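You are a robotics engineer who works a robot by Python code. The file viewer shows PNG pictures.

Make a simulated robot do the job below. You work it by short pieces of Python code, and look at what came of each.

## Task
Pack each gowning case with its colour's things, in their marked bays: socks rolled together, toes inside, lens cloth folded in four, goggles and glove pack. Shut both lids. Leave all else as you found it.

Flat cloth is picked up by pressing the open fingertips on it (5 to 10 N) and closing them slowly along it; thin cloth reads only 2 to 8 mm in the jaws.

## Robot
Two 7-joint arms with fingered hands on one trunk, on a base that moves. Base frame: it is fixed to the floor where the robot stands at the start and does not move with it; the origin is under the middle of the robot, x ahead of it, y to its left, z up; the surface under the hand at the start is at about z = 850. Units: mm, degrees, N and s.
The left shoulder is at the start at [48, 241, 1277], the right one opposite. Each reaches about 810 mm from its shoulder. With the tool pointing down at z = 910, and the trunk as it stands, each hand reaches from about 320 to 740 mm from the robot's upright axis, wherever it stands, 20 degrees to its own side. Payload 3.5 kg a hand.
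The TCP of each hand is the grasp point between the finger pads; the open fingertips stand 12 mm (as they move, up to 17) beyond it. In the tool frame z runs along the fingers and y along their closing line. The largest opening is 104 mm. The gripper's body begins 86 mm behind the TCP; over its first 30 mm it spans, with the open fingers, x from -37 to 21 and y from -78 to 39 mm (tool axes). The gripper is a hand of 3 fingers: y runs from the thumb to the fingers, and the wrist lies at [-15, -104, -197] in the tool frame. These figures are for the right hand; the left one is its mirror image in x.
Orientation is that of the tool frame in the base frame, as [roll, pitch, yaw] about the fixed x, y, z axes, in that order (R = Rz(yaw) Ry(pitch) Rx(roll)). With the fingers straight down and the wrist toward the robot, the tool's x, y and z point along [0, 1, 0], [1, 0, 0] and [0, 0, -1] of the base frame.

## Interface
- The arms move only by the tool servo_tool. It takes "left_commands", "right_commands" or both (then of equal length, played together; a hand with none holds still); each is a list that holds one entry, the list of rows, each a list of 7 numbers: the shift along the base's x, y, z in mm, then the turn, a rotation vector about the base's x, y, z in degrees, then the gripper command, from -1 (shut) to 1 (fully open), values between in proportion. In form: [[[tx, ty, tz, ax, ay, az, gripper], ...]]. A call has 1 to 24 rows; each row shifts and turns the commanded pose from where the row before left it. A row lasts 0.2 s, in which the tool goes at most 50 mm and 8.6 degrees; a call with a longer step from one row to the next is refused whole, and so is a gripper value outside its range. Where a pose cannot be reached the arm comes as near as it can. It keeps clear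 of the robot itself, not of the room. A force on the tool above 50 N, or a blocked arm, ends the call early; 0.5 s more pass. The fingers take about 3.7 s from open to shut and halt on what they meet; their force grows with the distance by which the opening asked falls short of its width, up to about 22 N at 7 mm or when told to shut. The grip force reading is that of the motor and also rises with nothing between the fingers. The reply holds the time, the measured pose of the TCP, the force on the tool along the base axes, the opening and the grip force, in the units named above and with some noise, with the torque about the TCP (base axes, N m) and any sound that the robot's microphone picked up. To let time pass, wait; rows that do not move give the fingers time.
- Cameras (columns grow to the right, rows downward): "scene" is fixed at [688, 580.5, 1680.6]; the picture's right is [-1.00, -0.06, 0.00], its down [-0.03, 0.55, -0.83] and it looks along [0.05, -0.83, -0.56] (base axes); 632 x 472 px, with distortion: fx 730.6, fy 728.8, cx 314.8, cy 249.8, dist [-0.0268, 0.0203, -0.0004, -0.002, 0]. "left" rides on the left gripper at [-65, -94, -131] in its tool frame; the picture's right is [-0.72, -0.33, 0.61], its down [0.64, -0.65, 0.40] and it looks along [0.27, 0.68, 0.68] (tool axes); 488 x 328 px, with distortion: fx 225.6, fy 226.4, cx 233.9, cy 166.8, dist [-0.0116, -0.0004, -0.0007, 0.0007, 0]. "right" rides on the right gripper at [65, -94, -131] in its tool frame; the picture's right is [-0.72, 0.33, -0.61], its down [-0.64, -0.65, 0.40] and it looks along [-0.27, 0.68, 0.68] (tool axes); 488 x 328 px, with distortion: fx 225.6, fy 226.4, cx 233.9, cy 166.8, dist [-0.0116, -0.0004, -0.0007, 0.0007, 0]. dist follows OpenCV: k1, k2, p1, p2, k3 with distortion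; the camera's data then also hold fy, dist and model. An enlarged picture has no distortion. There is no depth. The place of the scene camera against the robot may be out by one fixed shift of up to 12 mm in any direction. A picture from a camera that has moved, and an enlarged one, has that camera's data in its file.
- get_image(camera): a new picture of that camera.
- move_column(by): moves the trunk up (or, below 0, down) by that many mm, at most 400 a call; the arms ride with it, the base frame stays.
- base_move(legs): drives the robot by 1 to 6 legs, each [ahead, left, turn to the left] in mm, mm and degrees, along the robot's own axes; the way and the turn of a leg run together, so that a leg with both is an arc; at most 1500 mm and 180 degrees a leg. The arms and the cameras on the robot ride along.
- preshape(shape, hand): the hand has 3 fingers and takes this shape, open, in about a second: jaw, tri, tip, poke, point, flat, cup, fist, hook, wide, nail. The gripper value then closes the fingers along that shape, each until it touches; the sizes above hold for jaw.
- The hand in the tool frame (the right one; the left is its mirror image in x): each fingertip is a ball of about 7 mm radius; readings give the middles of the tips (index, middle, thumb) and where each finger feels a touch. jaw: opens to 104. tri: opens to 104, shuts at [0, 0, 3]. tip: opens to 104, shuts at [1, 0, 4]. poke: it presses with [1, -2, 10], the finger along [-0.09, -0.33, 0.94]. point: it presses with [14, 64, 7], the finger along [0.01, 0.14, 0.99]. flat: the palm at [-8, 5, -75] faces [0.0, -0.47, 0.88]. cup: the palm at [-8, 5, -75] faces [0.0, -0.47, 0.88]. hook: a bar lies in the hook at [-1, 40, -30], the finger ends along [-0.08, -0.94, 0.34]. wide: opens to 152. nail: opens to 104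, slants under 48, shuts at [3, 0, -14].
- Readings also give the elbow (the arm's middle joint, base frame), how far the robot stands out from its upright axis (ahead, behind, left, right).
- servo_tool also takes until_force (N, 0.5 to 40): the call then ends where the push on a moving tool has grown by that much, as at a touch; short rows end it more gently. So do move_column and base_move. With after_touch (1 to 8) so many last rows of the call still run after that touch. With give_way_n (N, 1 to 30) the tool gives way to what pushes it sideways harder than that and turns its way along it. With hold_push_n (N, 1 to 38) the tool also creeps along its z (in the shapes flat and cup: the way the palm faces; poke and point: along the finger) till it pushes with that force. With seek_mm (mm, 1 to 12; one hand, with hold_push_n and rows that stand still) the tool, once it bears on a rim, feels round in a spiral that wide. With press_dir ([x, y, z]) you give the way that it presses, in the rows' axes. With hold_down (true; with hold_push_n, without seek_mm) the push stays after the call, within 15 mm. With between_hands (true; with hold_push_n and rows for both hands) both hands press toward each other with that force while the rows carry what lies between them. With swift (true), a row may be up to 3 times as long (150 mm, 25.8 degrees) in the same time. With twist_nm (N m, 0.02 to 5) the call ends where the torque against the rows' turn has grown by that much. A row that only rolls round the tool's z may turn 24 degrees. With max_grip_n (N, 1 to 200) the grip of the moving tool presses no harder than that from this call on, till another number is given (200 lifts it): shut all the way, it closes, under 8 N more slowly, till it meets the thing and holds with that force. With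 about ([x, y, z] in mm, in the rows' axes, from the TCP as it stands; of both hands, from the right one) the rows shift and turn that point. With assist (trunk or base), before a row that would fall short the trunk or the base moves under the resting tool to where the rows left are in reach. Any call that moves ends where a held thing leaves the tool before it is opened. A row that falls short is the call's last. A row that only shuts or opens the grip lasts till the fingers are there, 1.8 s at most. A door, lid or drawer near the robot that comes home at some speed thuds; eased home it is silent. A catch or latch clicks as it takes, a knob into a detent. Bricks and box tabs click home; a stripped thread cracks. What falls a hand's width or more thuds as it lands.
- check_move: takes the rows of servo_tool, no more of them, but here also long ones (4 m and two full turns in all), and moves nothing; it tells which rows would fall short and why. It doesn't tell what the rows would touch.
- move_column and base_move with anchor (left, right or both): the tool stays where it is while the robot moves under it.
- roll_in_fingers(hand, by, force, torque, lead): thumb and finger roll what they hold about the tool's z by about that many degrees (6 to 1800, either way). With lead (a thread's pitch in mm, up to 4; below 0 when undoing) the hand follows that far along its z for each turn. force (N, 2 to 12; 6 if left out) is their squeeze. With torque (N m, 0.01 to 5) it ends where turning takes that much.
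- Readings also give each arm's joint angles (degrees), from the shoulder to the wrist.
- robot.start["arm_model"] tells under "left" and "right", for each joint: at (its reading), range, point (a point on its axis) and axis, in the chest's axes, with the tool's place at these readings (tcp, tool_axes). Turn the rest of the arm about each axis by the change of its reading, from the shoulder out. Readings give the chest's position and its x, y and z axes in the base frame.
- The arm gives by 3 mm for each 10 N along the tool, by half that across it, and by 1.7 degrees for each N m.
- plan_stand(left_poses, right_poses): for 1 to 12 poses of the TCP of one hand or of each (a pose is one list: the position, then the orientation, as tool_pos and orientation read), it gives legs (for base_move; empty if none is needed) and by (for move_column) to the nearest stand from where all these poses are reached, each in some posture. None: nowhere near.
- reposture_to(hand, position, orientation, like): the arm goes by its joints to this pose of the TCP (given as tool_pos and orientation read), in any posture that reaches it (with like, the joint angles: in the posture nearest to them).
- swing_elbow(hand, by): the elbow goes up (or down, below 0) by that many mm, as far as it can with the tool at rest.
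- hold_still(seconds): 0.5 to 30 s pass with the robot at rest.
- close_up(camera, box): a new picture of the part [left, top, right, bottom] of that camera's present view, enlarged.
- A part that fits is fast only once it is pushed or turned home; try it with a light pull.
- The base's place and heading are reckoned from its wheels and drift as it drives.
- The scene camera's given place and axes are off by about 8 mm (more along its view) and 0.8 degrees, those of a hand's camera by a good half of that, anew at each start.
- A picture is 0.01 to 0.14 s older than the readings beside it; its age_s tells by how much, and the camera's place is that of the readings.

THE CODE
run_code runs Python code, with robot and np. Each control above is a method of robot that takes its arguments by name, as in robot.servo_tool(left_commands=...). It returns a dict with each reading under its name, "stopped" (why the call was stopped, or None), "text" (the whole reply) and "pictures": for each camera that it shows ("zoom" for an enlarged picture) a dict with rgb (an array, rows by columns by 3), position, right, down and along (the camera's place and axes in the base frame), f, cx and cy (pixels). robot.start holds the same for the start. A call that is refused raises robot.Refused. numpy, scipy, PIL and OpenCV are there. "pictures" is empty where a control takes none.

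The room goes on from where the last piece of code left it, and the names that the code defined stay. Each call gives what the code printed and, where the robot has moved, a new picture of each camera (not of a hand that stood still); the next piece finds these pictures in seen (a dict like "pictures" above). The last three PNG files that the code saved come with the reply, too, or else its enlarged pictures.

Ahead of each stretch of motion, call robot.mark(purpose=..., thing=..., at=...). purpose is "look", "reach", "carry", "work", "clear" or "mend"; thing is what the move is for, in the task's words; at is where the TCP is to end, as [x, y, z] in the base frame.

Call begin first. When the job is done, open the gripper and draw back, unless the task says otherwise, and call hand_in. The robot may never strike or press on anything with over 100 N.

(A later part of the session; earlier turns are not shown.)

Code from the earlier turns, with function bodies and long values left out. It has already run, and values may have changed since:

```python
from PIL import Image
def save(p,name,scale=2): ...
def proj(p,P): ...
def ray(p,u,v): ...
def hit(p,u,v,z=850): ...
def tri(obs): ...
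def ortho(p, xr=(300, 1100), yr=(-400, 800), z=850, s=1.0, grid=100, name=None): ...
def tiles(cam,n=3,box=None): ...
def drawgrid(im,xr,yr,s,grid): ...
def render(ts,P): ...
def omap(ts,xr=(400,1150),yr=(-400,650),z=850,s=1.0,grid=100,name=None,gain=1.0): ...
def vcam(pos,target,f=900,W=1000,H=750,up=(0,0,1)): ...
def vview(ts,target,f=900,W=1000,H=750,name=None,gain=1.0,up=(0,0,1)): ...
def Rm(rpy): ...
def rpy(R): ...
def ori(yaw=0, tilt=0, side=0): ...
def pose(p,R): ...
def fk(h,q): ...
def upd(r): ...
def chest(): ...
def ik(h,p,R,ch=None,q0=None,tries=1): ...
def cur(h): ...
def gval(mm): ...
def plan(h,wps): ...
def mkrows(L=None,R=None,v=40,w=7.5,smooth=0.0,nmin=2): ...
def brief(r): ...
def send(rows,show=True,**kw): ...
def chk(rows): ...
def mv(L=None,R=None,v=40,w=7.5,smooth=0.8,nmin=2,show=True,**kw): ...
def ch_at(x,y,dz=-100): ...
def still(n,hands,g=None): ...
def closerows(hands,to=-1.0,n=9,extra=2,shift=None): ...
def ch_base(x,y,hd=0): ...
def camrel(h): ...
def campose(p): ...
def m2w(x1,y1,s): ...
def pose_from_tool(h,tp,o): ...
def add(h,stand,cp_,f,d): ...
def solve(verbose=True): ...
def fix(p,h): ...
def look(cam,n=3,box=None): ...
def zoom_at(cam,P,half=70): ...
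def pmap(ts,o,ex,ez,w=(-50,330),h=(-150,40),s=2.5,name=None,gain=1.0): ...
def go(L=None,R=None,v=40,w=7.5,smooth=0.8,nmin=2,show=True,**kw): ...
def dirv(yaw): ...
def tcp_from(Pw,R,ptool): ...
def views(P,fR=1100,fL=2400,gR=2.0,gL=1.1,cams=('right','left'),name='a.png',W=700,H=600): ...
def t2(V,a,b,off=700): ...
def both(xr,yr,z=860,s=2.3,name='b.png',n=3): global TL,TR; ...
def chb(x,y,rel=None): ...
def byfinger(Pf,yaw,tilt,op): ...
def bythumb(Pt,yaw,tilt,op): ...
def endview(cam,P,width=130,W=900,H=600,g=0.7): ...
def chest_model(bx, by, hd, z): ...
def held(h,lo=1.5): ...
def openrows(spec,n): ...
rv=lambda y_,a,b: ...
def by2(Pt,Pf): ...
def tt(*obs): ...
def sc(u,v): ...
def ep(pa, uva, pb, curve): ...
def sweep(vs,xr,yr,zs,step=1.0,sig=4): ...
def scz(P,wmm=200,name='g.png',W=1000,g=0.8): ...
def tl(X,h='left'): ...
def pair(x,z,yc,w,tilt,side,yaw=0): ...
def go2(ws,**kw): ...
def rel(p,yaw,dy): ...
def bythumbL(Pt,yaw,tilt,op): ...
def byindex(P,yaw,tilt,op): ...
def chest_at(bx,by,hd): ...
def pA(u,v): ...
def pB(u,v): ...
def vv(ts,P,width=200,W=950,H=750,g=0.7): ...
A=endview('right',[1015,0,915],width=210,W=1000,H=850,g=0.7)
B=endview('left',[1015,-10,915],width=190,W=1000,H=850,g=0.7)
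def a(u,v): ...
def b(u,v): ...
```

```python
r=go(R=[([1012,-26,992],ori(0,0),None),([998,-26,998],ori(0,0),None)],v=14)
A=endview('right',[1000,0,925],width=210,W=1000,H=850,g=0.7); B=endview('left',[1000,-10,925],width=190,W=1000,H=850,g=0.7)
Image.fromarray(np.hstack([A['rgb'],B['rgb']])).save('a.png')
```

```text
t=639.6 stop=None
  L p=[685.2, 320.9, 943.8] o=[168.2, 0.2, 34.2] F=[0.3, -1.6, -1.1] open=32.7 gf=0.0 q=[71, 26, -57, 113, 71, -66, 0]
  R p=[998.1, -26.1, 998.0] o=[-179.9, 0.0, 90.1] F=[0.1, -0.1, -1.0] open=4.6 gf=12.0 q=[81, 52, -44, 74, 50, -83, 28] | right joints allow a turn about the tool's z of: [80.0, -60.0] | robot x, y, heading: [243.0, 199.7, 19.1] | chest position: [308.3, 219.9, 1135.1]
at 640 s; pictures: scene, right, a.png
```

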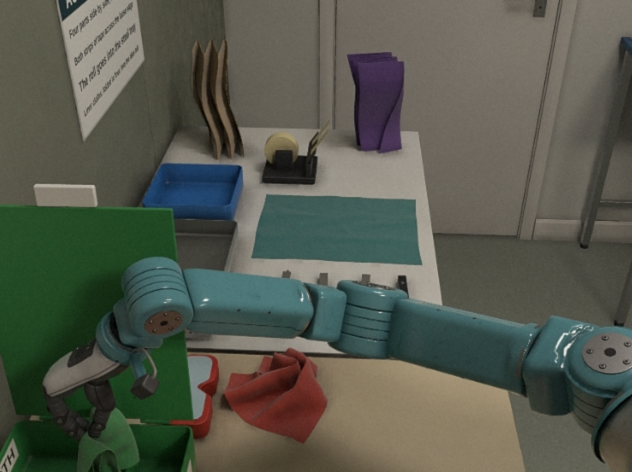

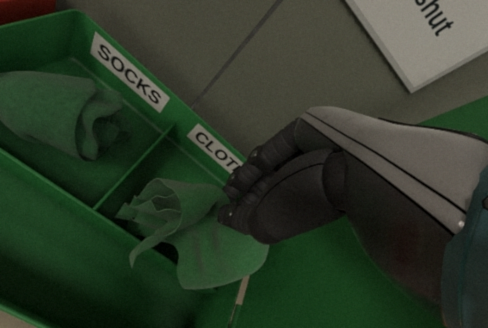

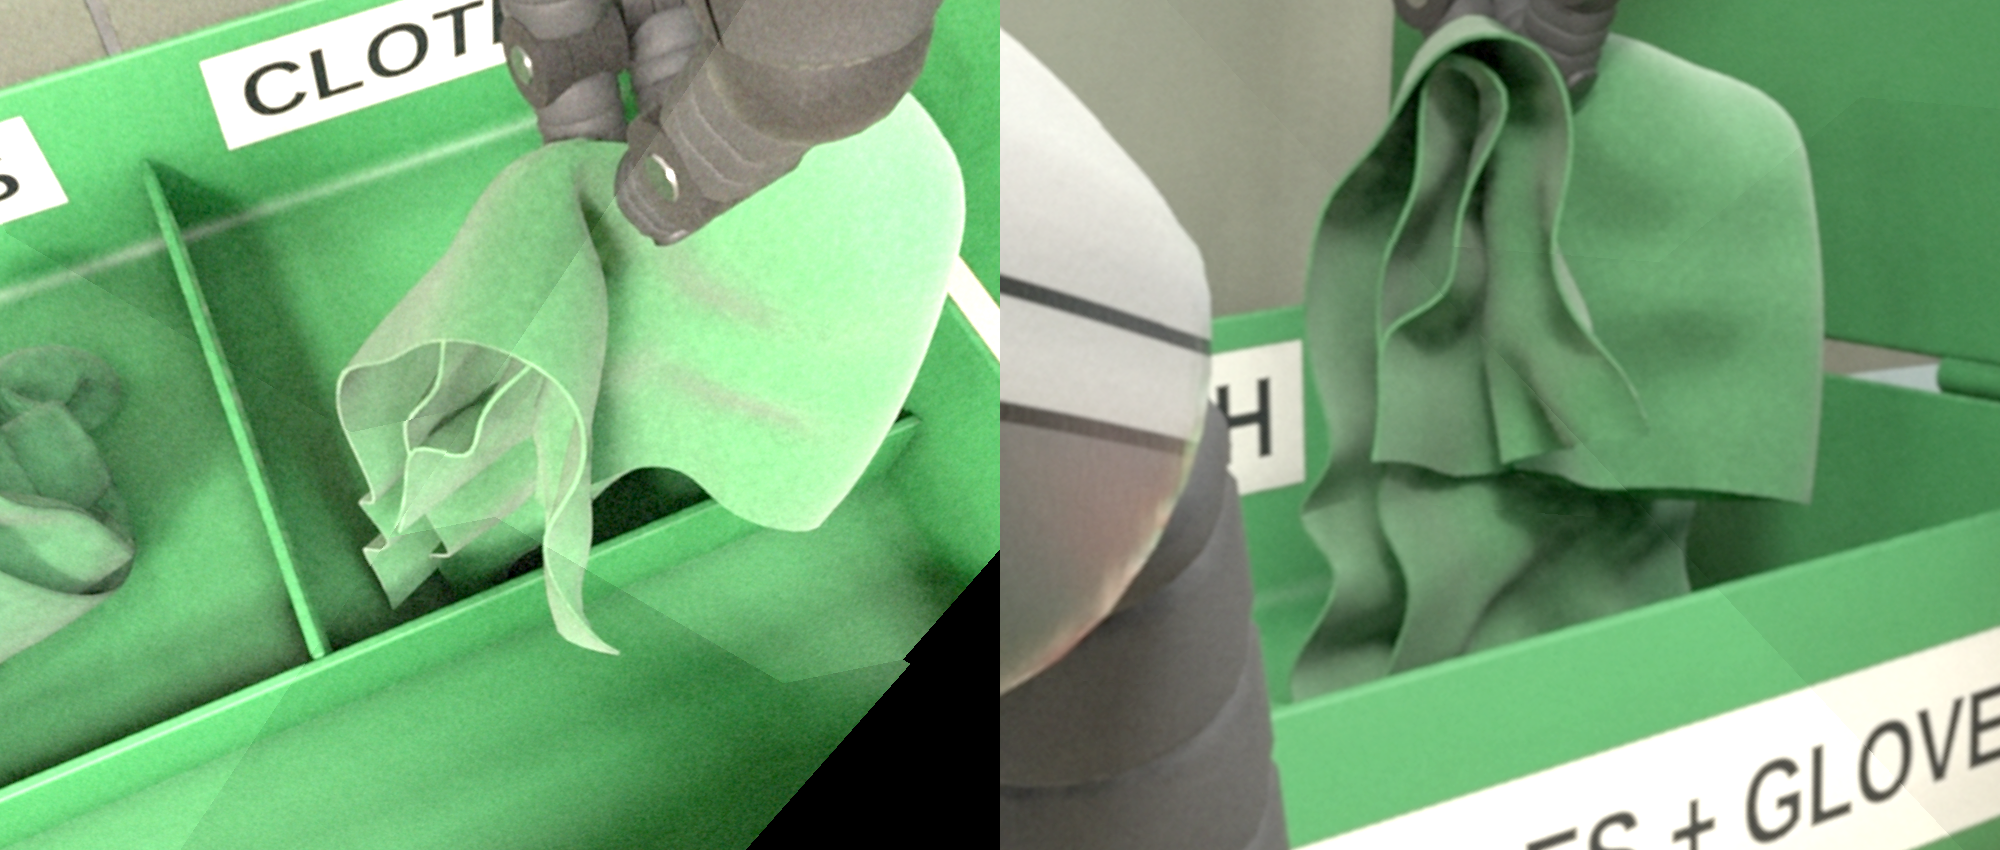

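```python
for z in (855,865,875): print(z,'c4',hit(A,392,608,z).round(),'c3',hit(A,440,558,z).round(),hit(A,500,565,z).round())
print('divider',hit(A,320,657,894).round(),hit(A,915,422,894).round())
print('c1',tt(a(620,654),b(1648,432)),'c2',tt(a(398,535),b(1373,461)),'right front',tt(a(818,527),b(1811,502)))
print('c4 kink',tt(a(362,500),b(1303,515)),tt(a(365,550),b(1293,680)),'c3 kink',tt(a(430,556),b(1400,640)))
v=endview('right',[1000,0,865],width=130,W=1300,H=950,g=0.55); Image.fromarray(v['rgb']).save('a.png')
```

```text
855 c4 [994.  33. 855.] c3 [1002.   16.  855.] [995.   2. 855.]
865 c4 [991.  33. 865.] c3 [999.  17. 865.] [991.   3. 865.]
875 c4 [987.  33. 875.] c3 [995.  18. 875.] [988.   5. 875.]
divider [977.  52. 894.] [ 978. -100.  894.]
c1 ([946.3, 0.6, 933.7], array([2.5, 2.5])) c2 ([986.3, 29.9, 925.8], array([2.5, 2.5])) right front ([959.9, -56.2, 909.7], array([1.6, 1.6]))
c4 kink ([1001.6, 33.8, 913.6], array([2.5, 2.5])) ([1002.6, 36.1, 882.8], array([2.3, 2.3])) c3 kink ([991.5, 21.7, 890.4], array([0.8, 0.8]))
at 640 s; pictures: a.png
```

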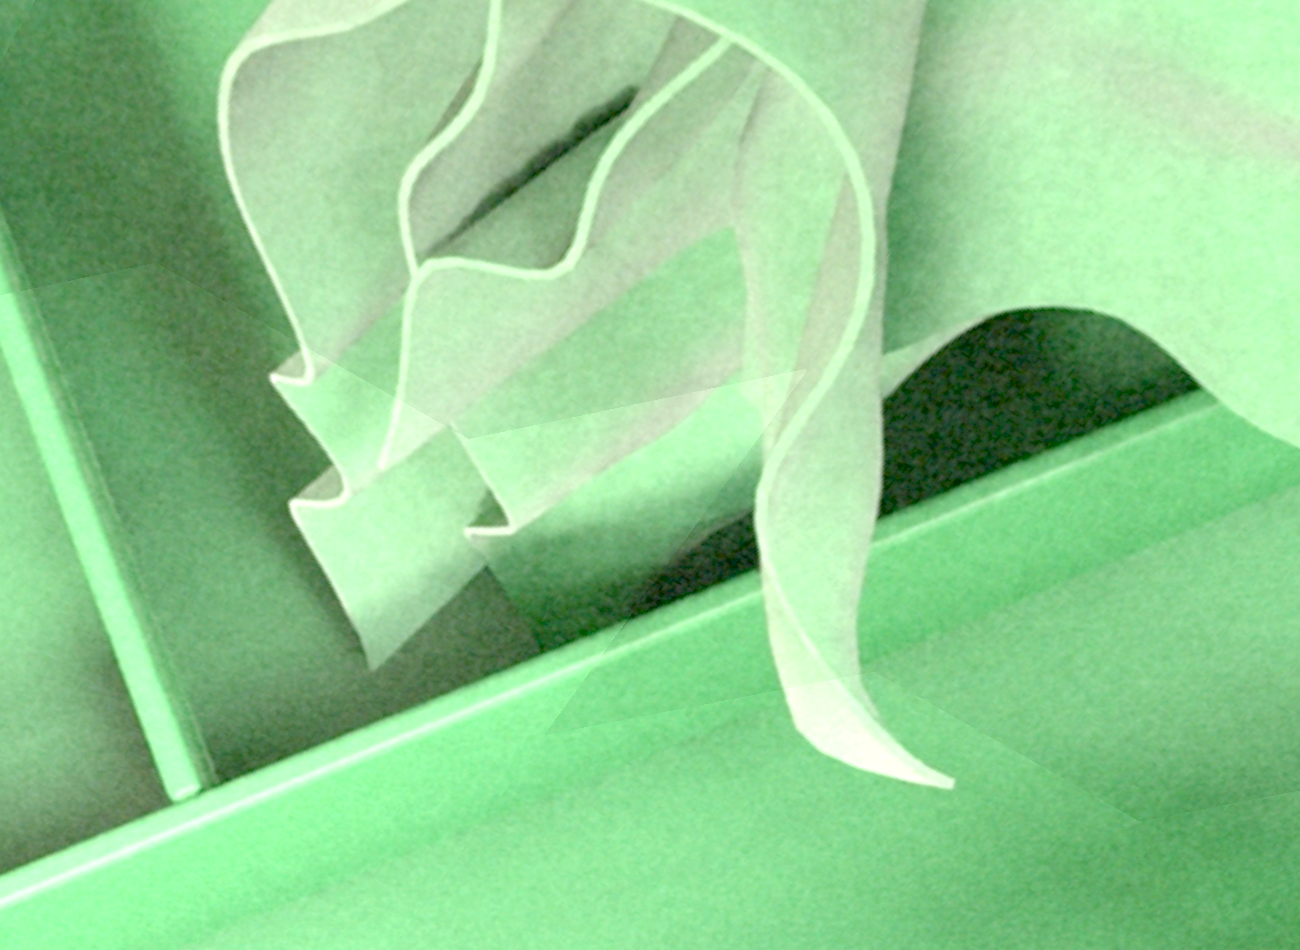

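```python
robot.mark(purpose="mend",thing="green lens cloth",at=[1075,-26,925])
r=go(R=[([992,-26,988],ori(0,0),None),([1018,-26,978],ori(0,0),None),([1048,-26,954],ori(0,0),None),([1075,-26,927],ori(0,0),None)],v=13)
A=endview('right',[1040,0,880],width=210,W=1000,H=850,g=0.7); B=endview('left',[1040,-10,900],width=190,W=1000,H=850,g=0.7)
Image.fromarray(np.hstack([A['rgb'],B['rgb']])).save('a.png')
TR=look('right',3); omap(TR,xr=(960,1150),yr=(-120,80),z=857,s=4.5,grid=50,gain=2.6,name='b.png')
```

```text
t=642.8 stop=None
  L p=[685.2, 321.0, 943.9] o=[168.2, 0.2, 34.2] F=[-0.1, -1.2, -1.6] open=32.7 gf=0.0 q=[71, 26, -57, 113, 71, -66, 0]
  R p=[1074.3, -26.1, 927.1] o=[-179.8, -0.1, 89.7] F=[-0.6, 0.3, 0.0] open=4.6 gf=11.4 q=[86, 36, -45, 37, 46, -64, 13] | right joints allow a turn about the tool's z of: [40.0, -20.0] | robot x, y, heading: [243.0, 199.7, 19.1] | chest position: [308.4, 220.1, 1135.1]
at 643 s; pictures: scene, right, a.png, b.png
```

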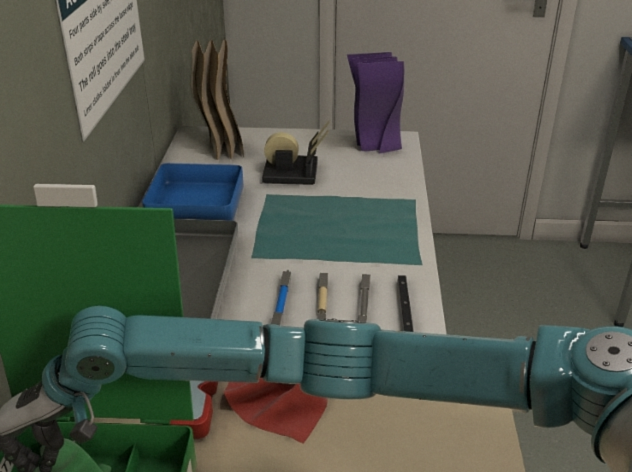

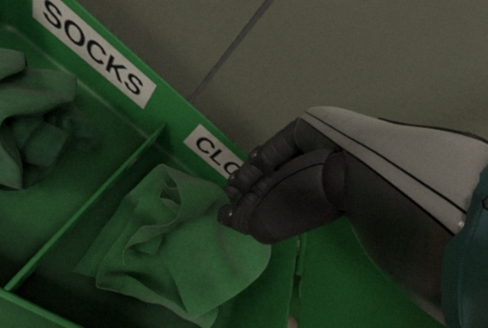

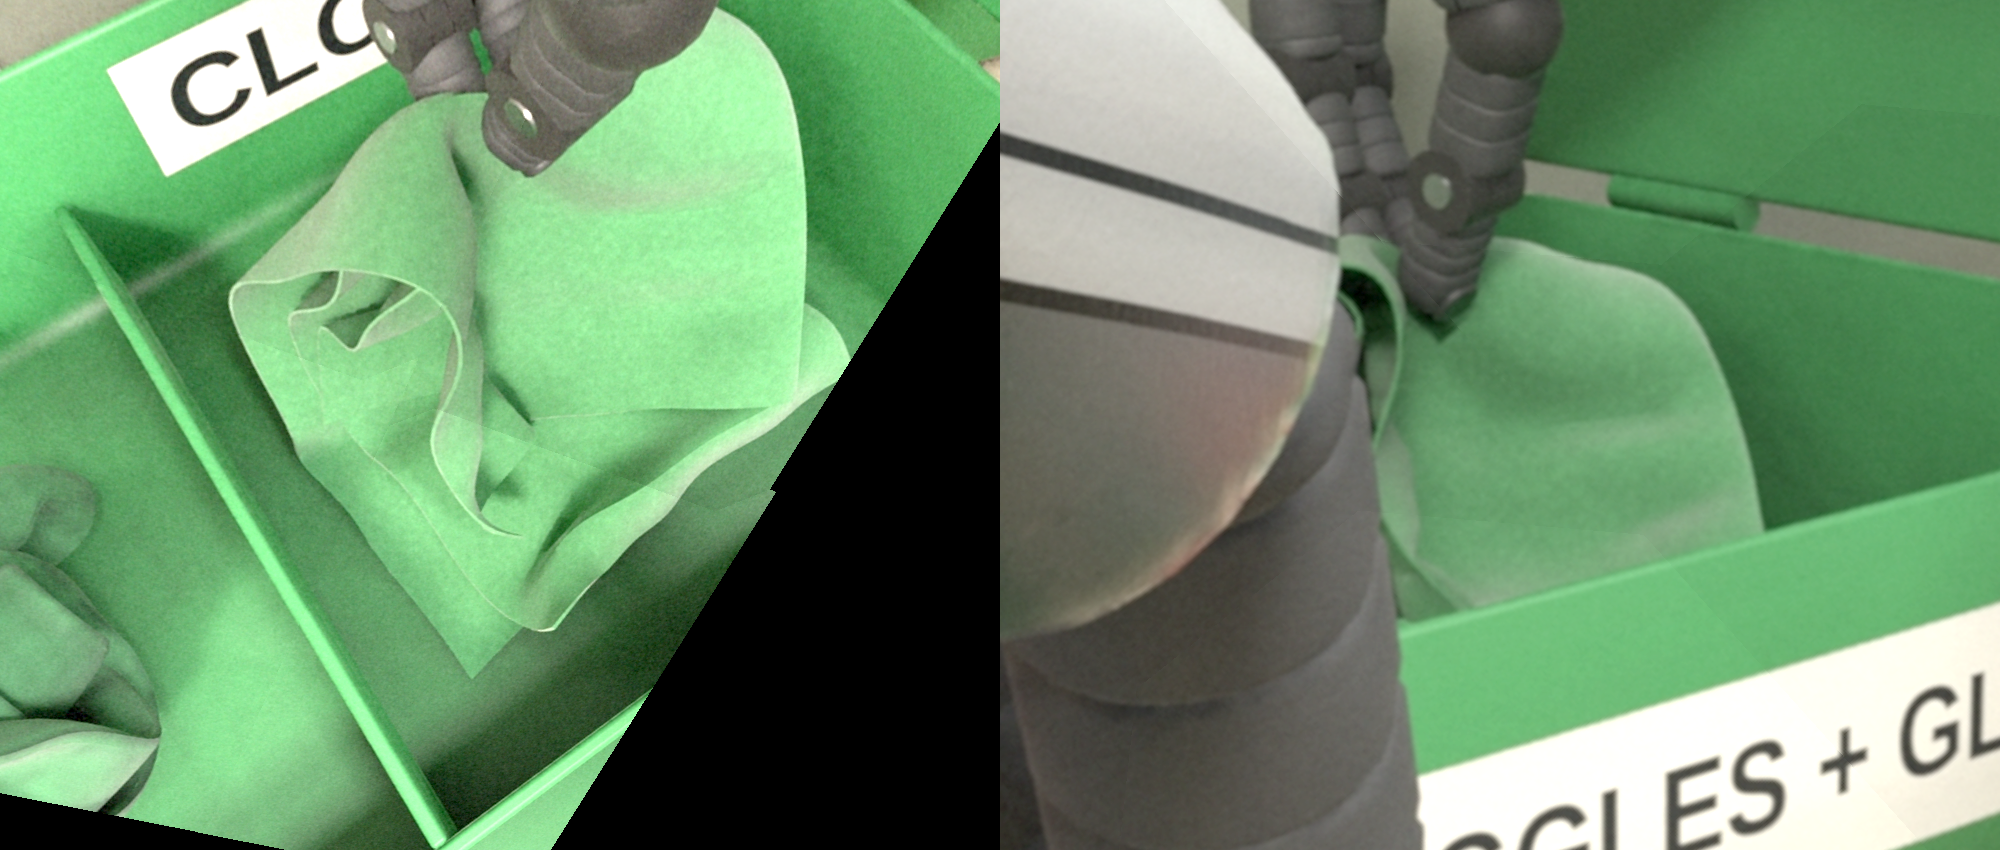

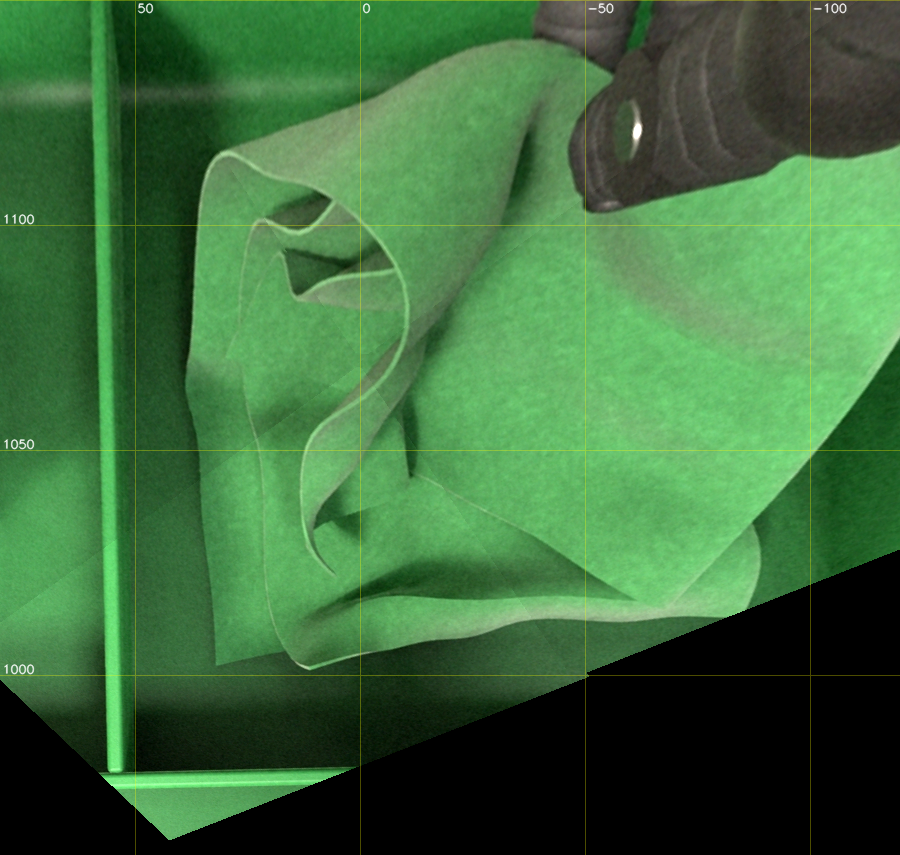

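```python
A1=endview('right',[1020,-10,862],width=130,W=1300,H=950,g=0.8); Image.fromarray(A1['rgb']).save('a.png')
A2=endview('right',[1065,10,885],width=100,W=1200,H=950,g=0.8); Image.fromarray(A2['rgb']).save('b.png')
S=scz([1040,-60,890],wmm=220,name='g.png')
```

```text
at 643 s; pictures: a.png, b.png, g.png
```

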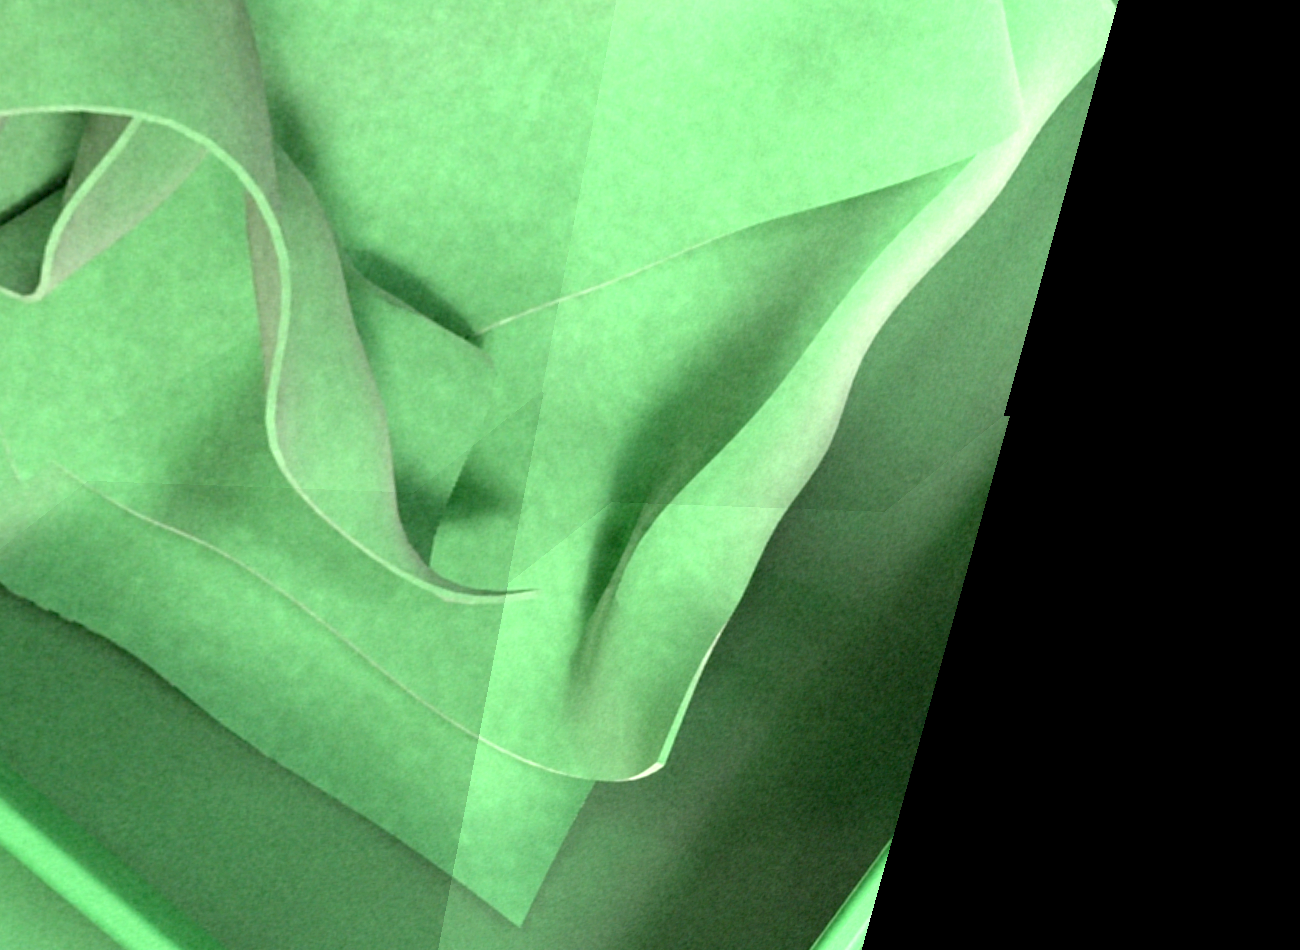

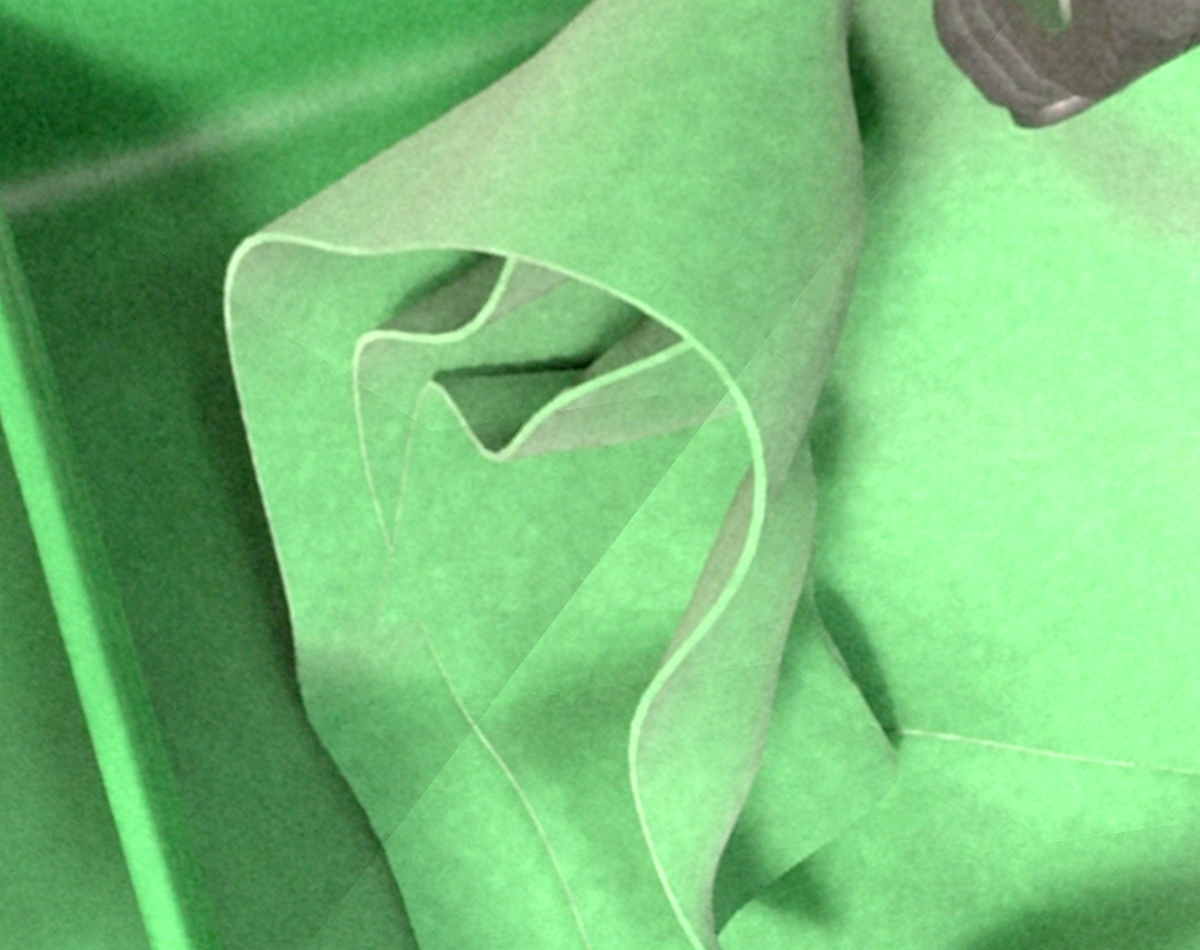

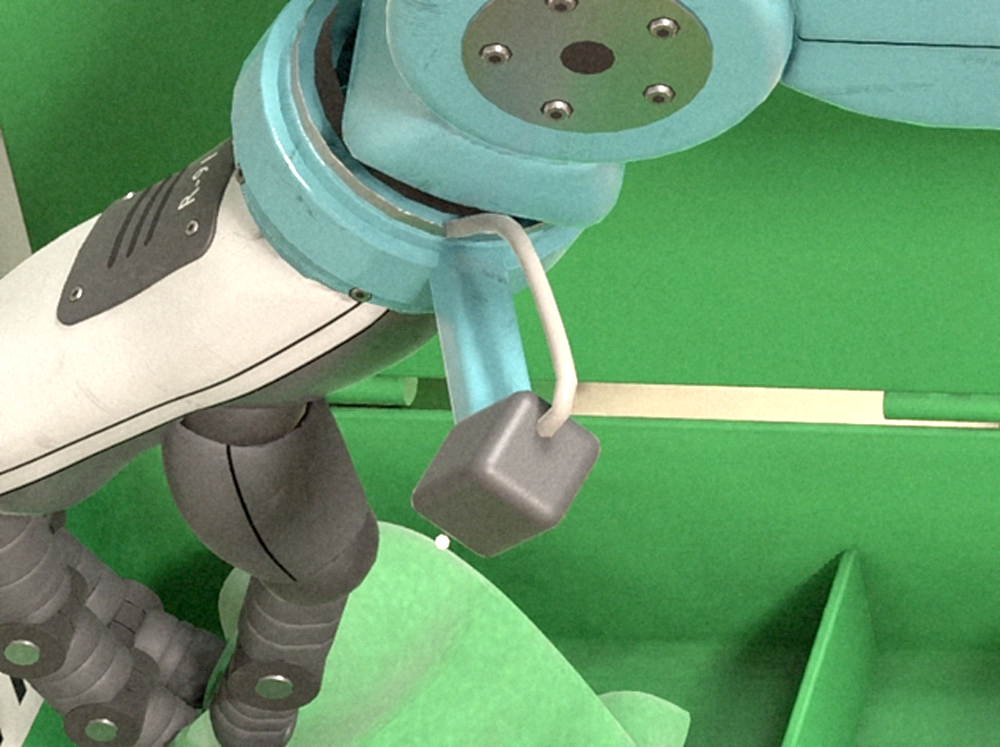

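```python
r=go(R=[([1062,-26,938],ori(0,0),None),([1028,-26,941],ori(0,0),None)],v=13)
A=endview('right',[1025,0,880],width=190,W=1100,H=850,g=0.8); B=endview('left',[1025,-10,900],width=190,W=900,H=850,g=0.7)
Image.fromarray(np.hstack([A['rgb'],B['rgb']])).save('a.png')
TR=look('right',3); omap(TR,xr=(960,1150),yr=(-120,80),z=857,s=4.5,grid=50,gain=2.4,name='b.png')
```

```text
t=644.4 stop=None
  L p=[685.1, 320.9, 943.8] o=[168.2, 0.2, 34.2] F=[0.4, -1.1, -1.5] open=32.7 gf=0.1 q=[71, 26, -57, 113, 71, -66, 0]
  R p=[1028.5, -26.4, 941.1] o=[179.9, 0.0, 90.1] F=[0.4, 1.1, -0.5] open=4.6 gf=11.5 q=[79, 48, -47, 64, 49, -72, 25] | right joints allow a turn about the tool's z of: [70.0, -50.0] | robot x, y, heading: [243.0, 199.7, 19.1] | chest position: [308.2, 219.9, 1135.3]
at 645 s; pictures: scene, right, a.png, b.png
```

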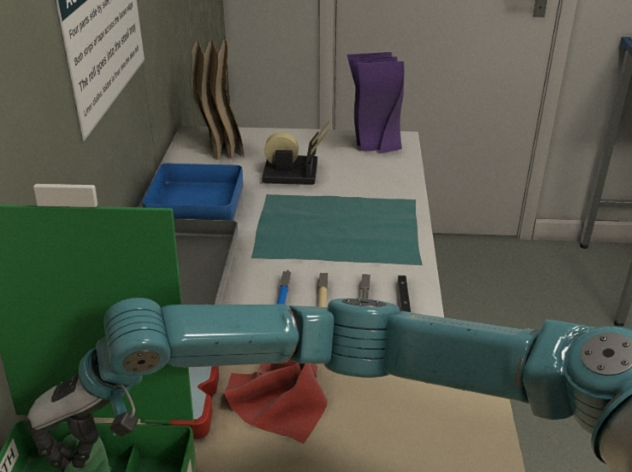

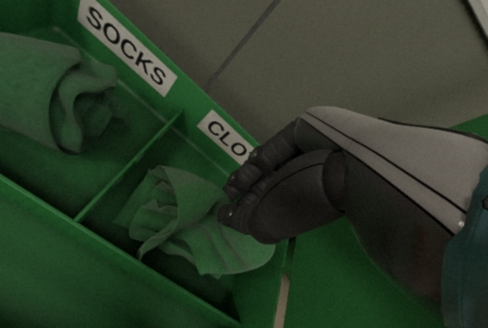

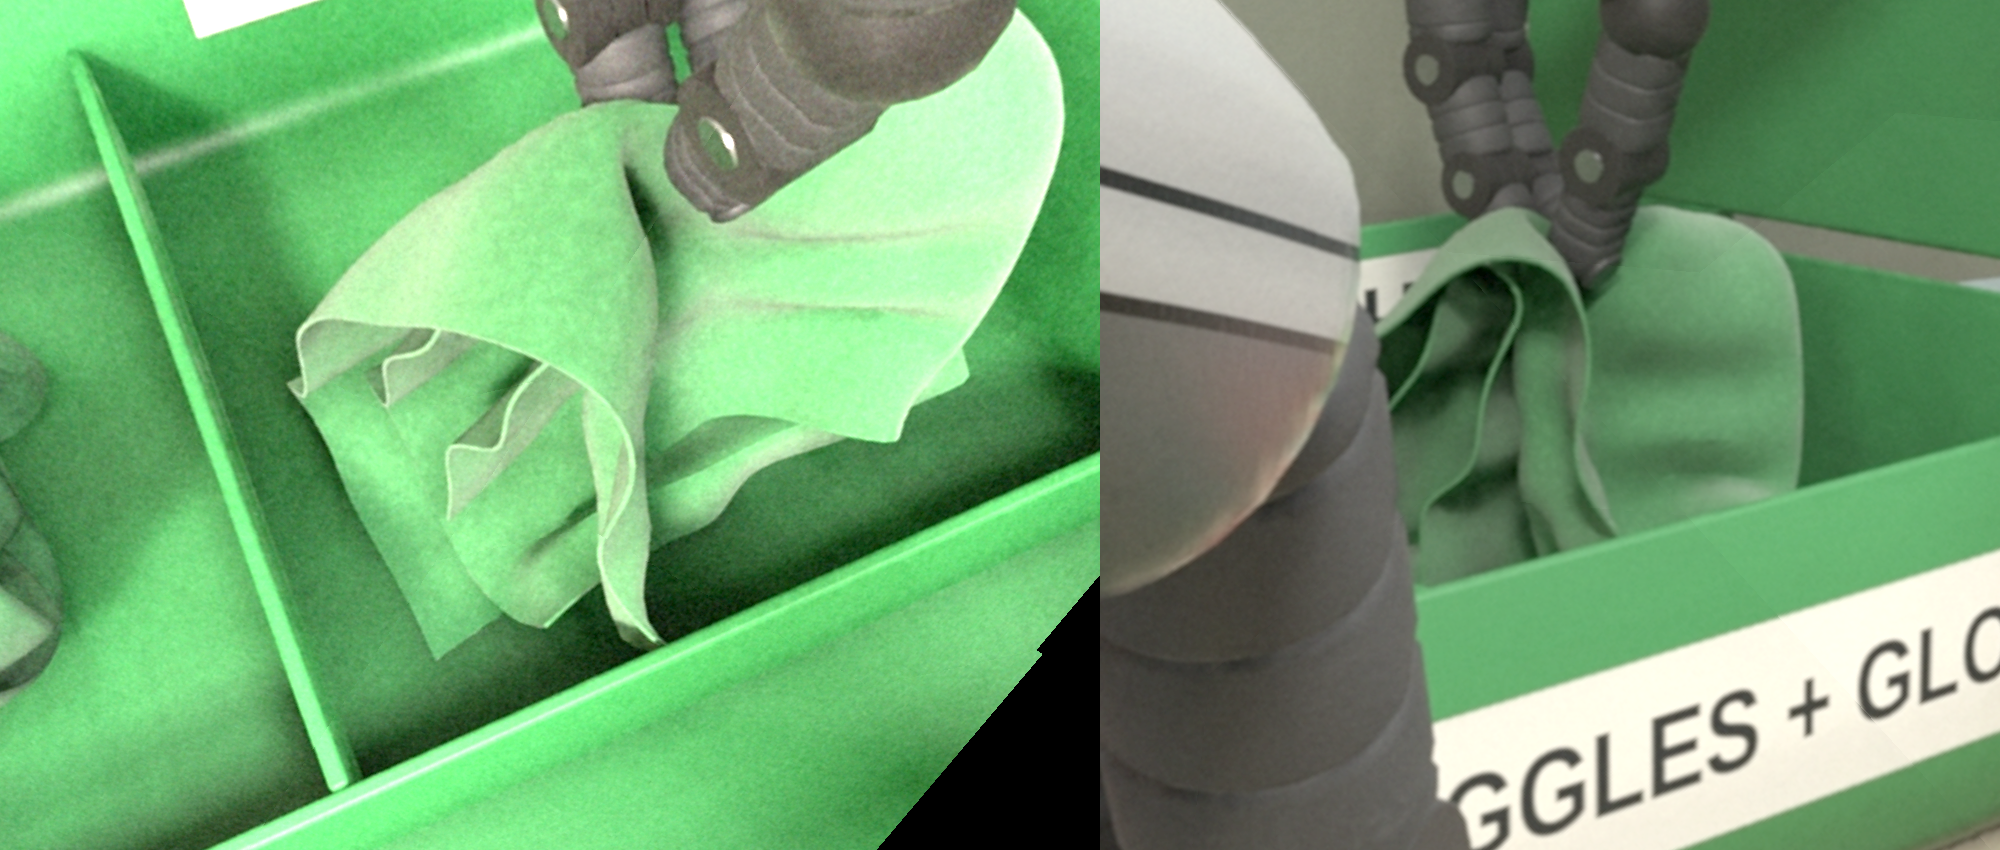

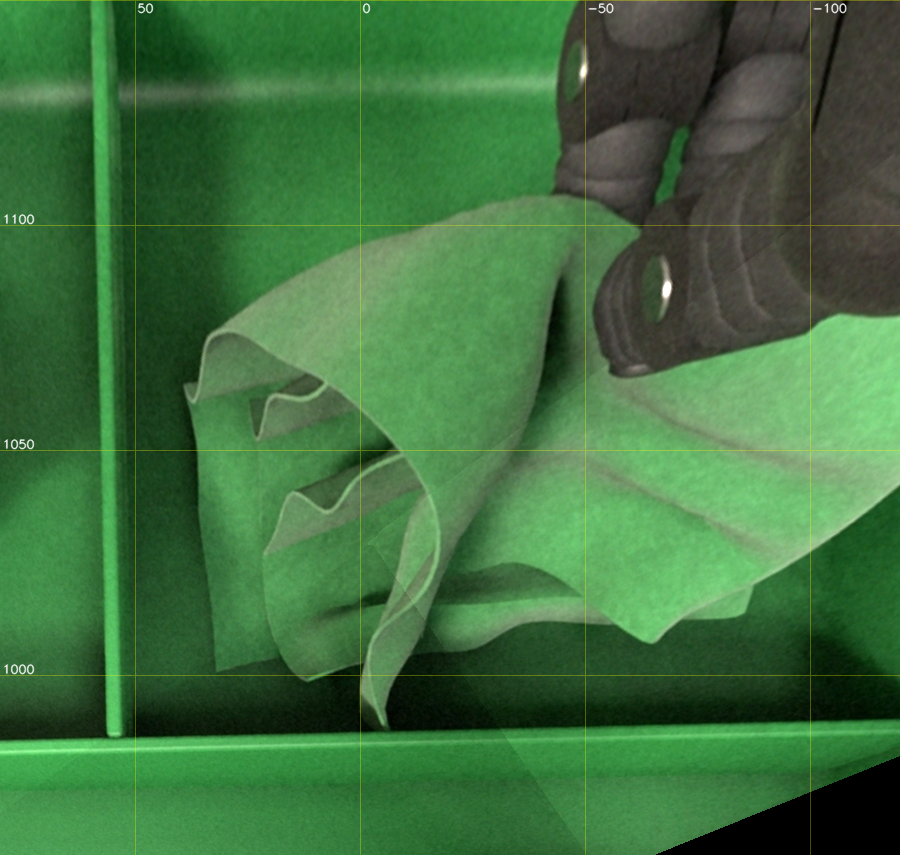

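```python
r=go(R=[([1034,-26,929],ori(0,0),None),([1052,-26,912],ori(0,0),None),([1070,-26,892],ori(0,0),None),([1078,-26,878],ori(0,0),None)],v=11)
A=endview('right',[1055,-10,865],width=190,W=1200,H=900,g=0.8)
Image.fromarray(A['rgb']).save('a.png')
TR=look('right',3); omap(TR,xr=(960,1150),yr=(-120,80),z=859,s=4.5,grid=50,gain=2.4,name='b.png')
```

```text
t=646.9 stop=None
  L p=[685.1, 320.9, 943.9] o=[168.2, 0.2, 34.2] F=[-0.3, -1.4, -1.0] open=32.7 gf=0.1 q=[71, 26, -57, 113, 71, -66, 0]
  R p=[1077.8, -26.2, 878.2] o=[-179.9, 0.0, 90.1] F=[0.0, 0.8, 0.9] open=4.6 gf=12.5 q=[84, 34, -47, 31, 48, -57, 10] | right joints allow a turn about the tool's z of: [30.0, -10.0] | robot x, y, heading: [243.0, 199.7, 19.1] | chest position: [308.2, 219.9, 1135.3]
at 647 s; pictures: scene, right, a.png, b.png
```

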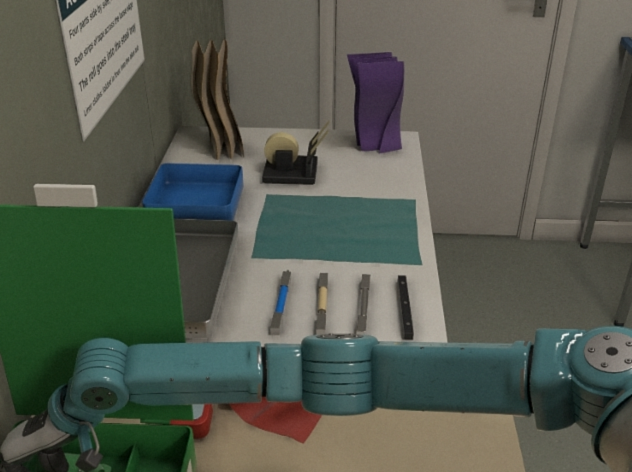

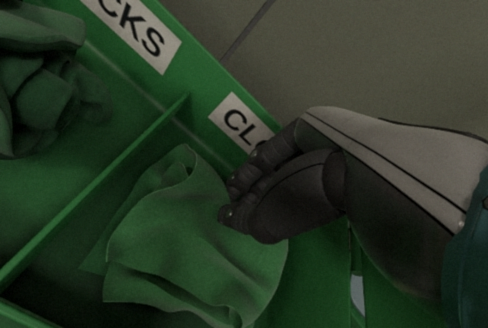

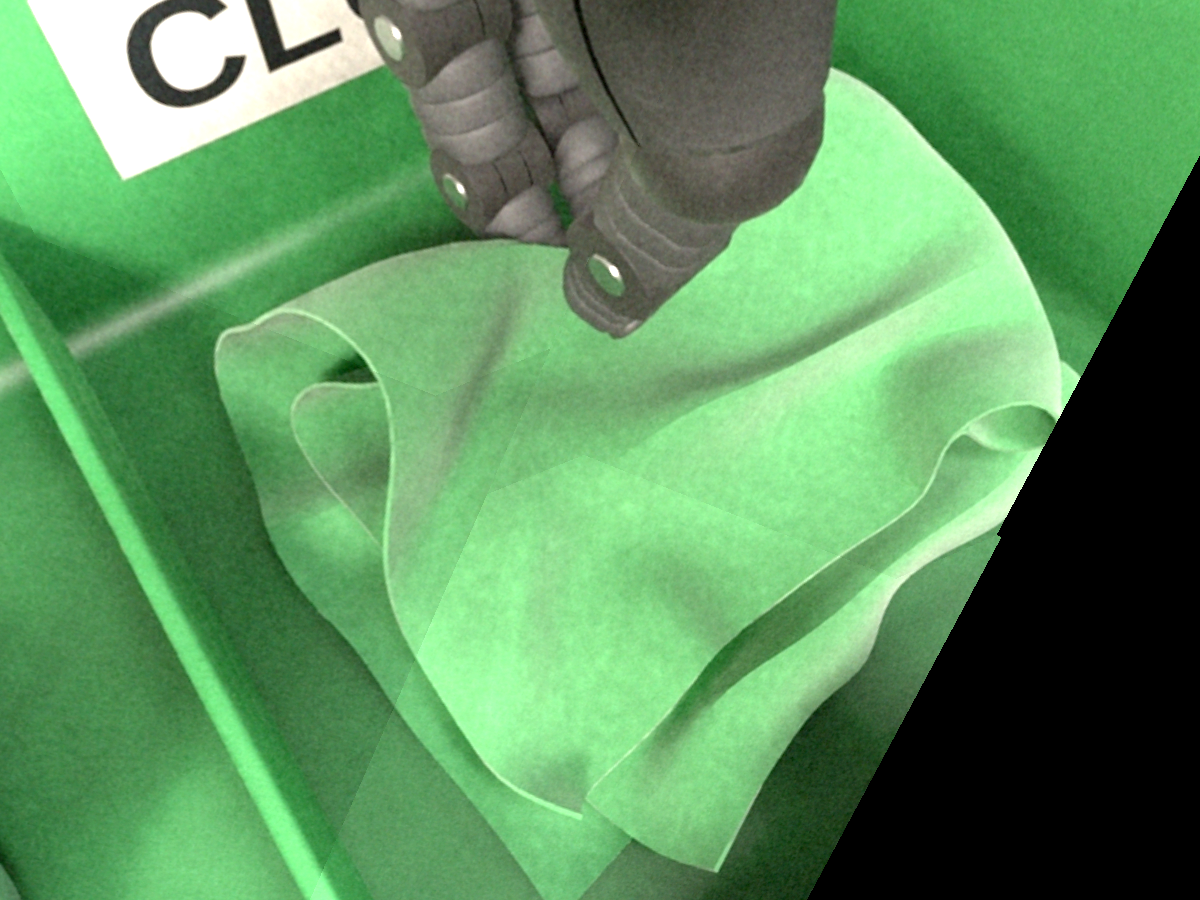

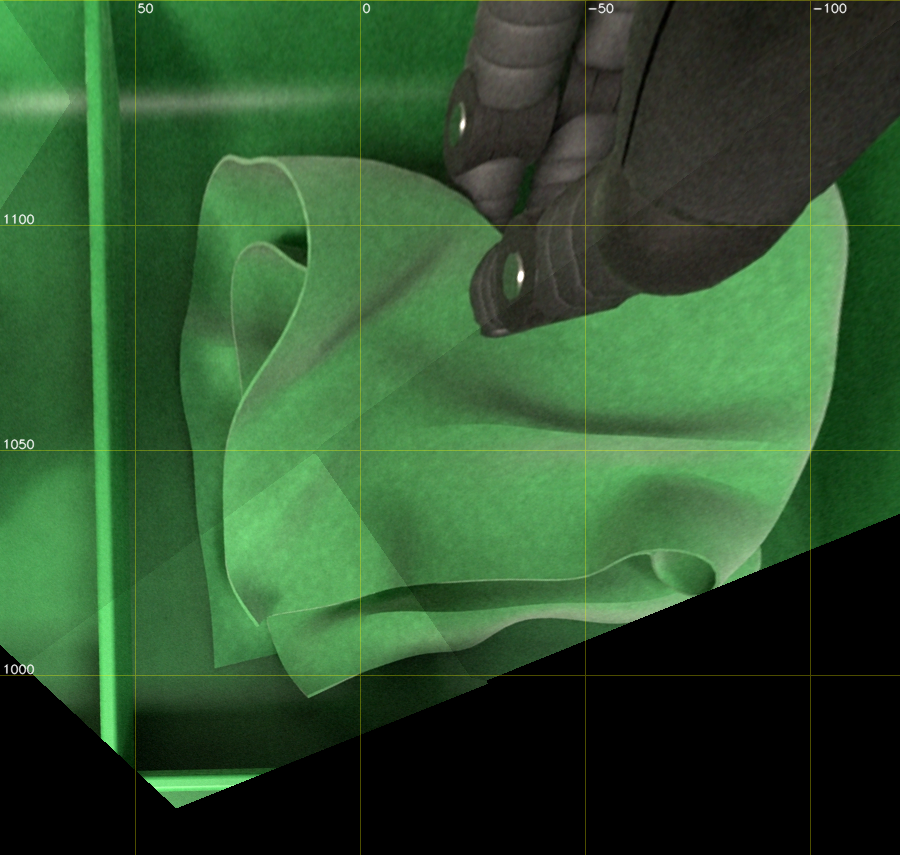

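```python
robot.mark(purpose="work",thing="green lens cloth",at=[1069,-26,868])
r=go(R=[([1078,-26,871],ori(0,0),None)],v=8,show=False)
r=send(openrows({'right':(24,[-9,0,0],[0,0,0])},5),hold_push_n=4,press_dir=[0,0,-1])
A=endview('right',[1055,-10,865],width=190,W=1200,H=900,g=0.8)
Image.fromarray(A['rgb']).save('a.png')
TR=look('right',3); omap(TR,xr=(960,1150),yr=(-120,80),z=859,s=4.5,grid=50,gain=2.4,name='b.png')
```

```text
t=649.5 stop=None
  L p=[685.1, 320.9, 943.8] o=[168.2, 0.2, 34.2] F=[0.1, -1.5, -0.9] open=32.7 gf=0.1 q=[71, 26, -57, 113, 71, -66, 0]
  R p=[1069.1, -25.6, 869.9] o=[-179.9, 0.0, 90.1] F=[-0.3, 0.9, 0.8] open=25.9 gf=11.6 q=[80, 37, -47, 38, 47, -58, 14] | right joints allow a turn about the tool's z of: [40.0, -20.0] | robot x, y, heading: [243.0, 199.7, 19.1] | chest position: [308.2, 219.9, 1135.2]
at 650 s; pictures: scene, right, a.png, b.png
```

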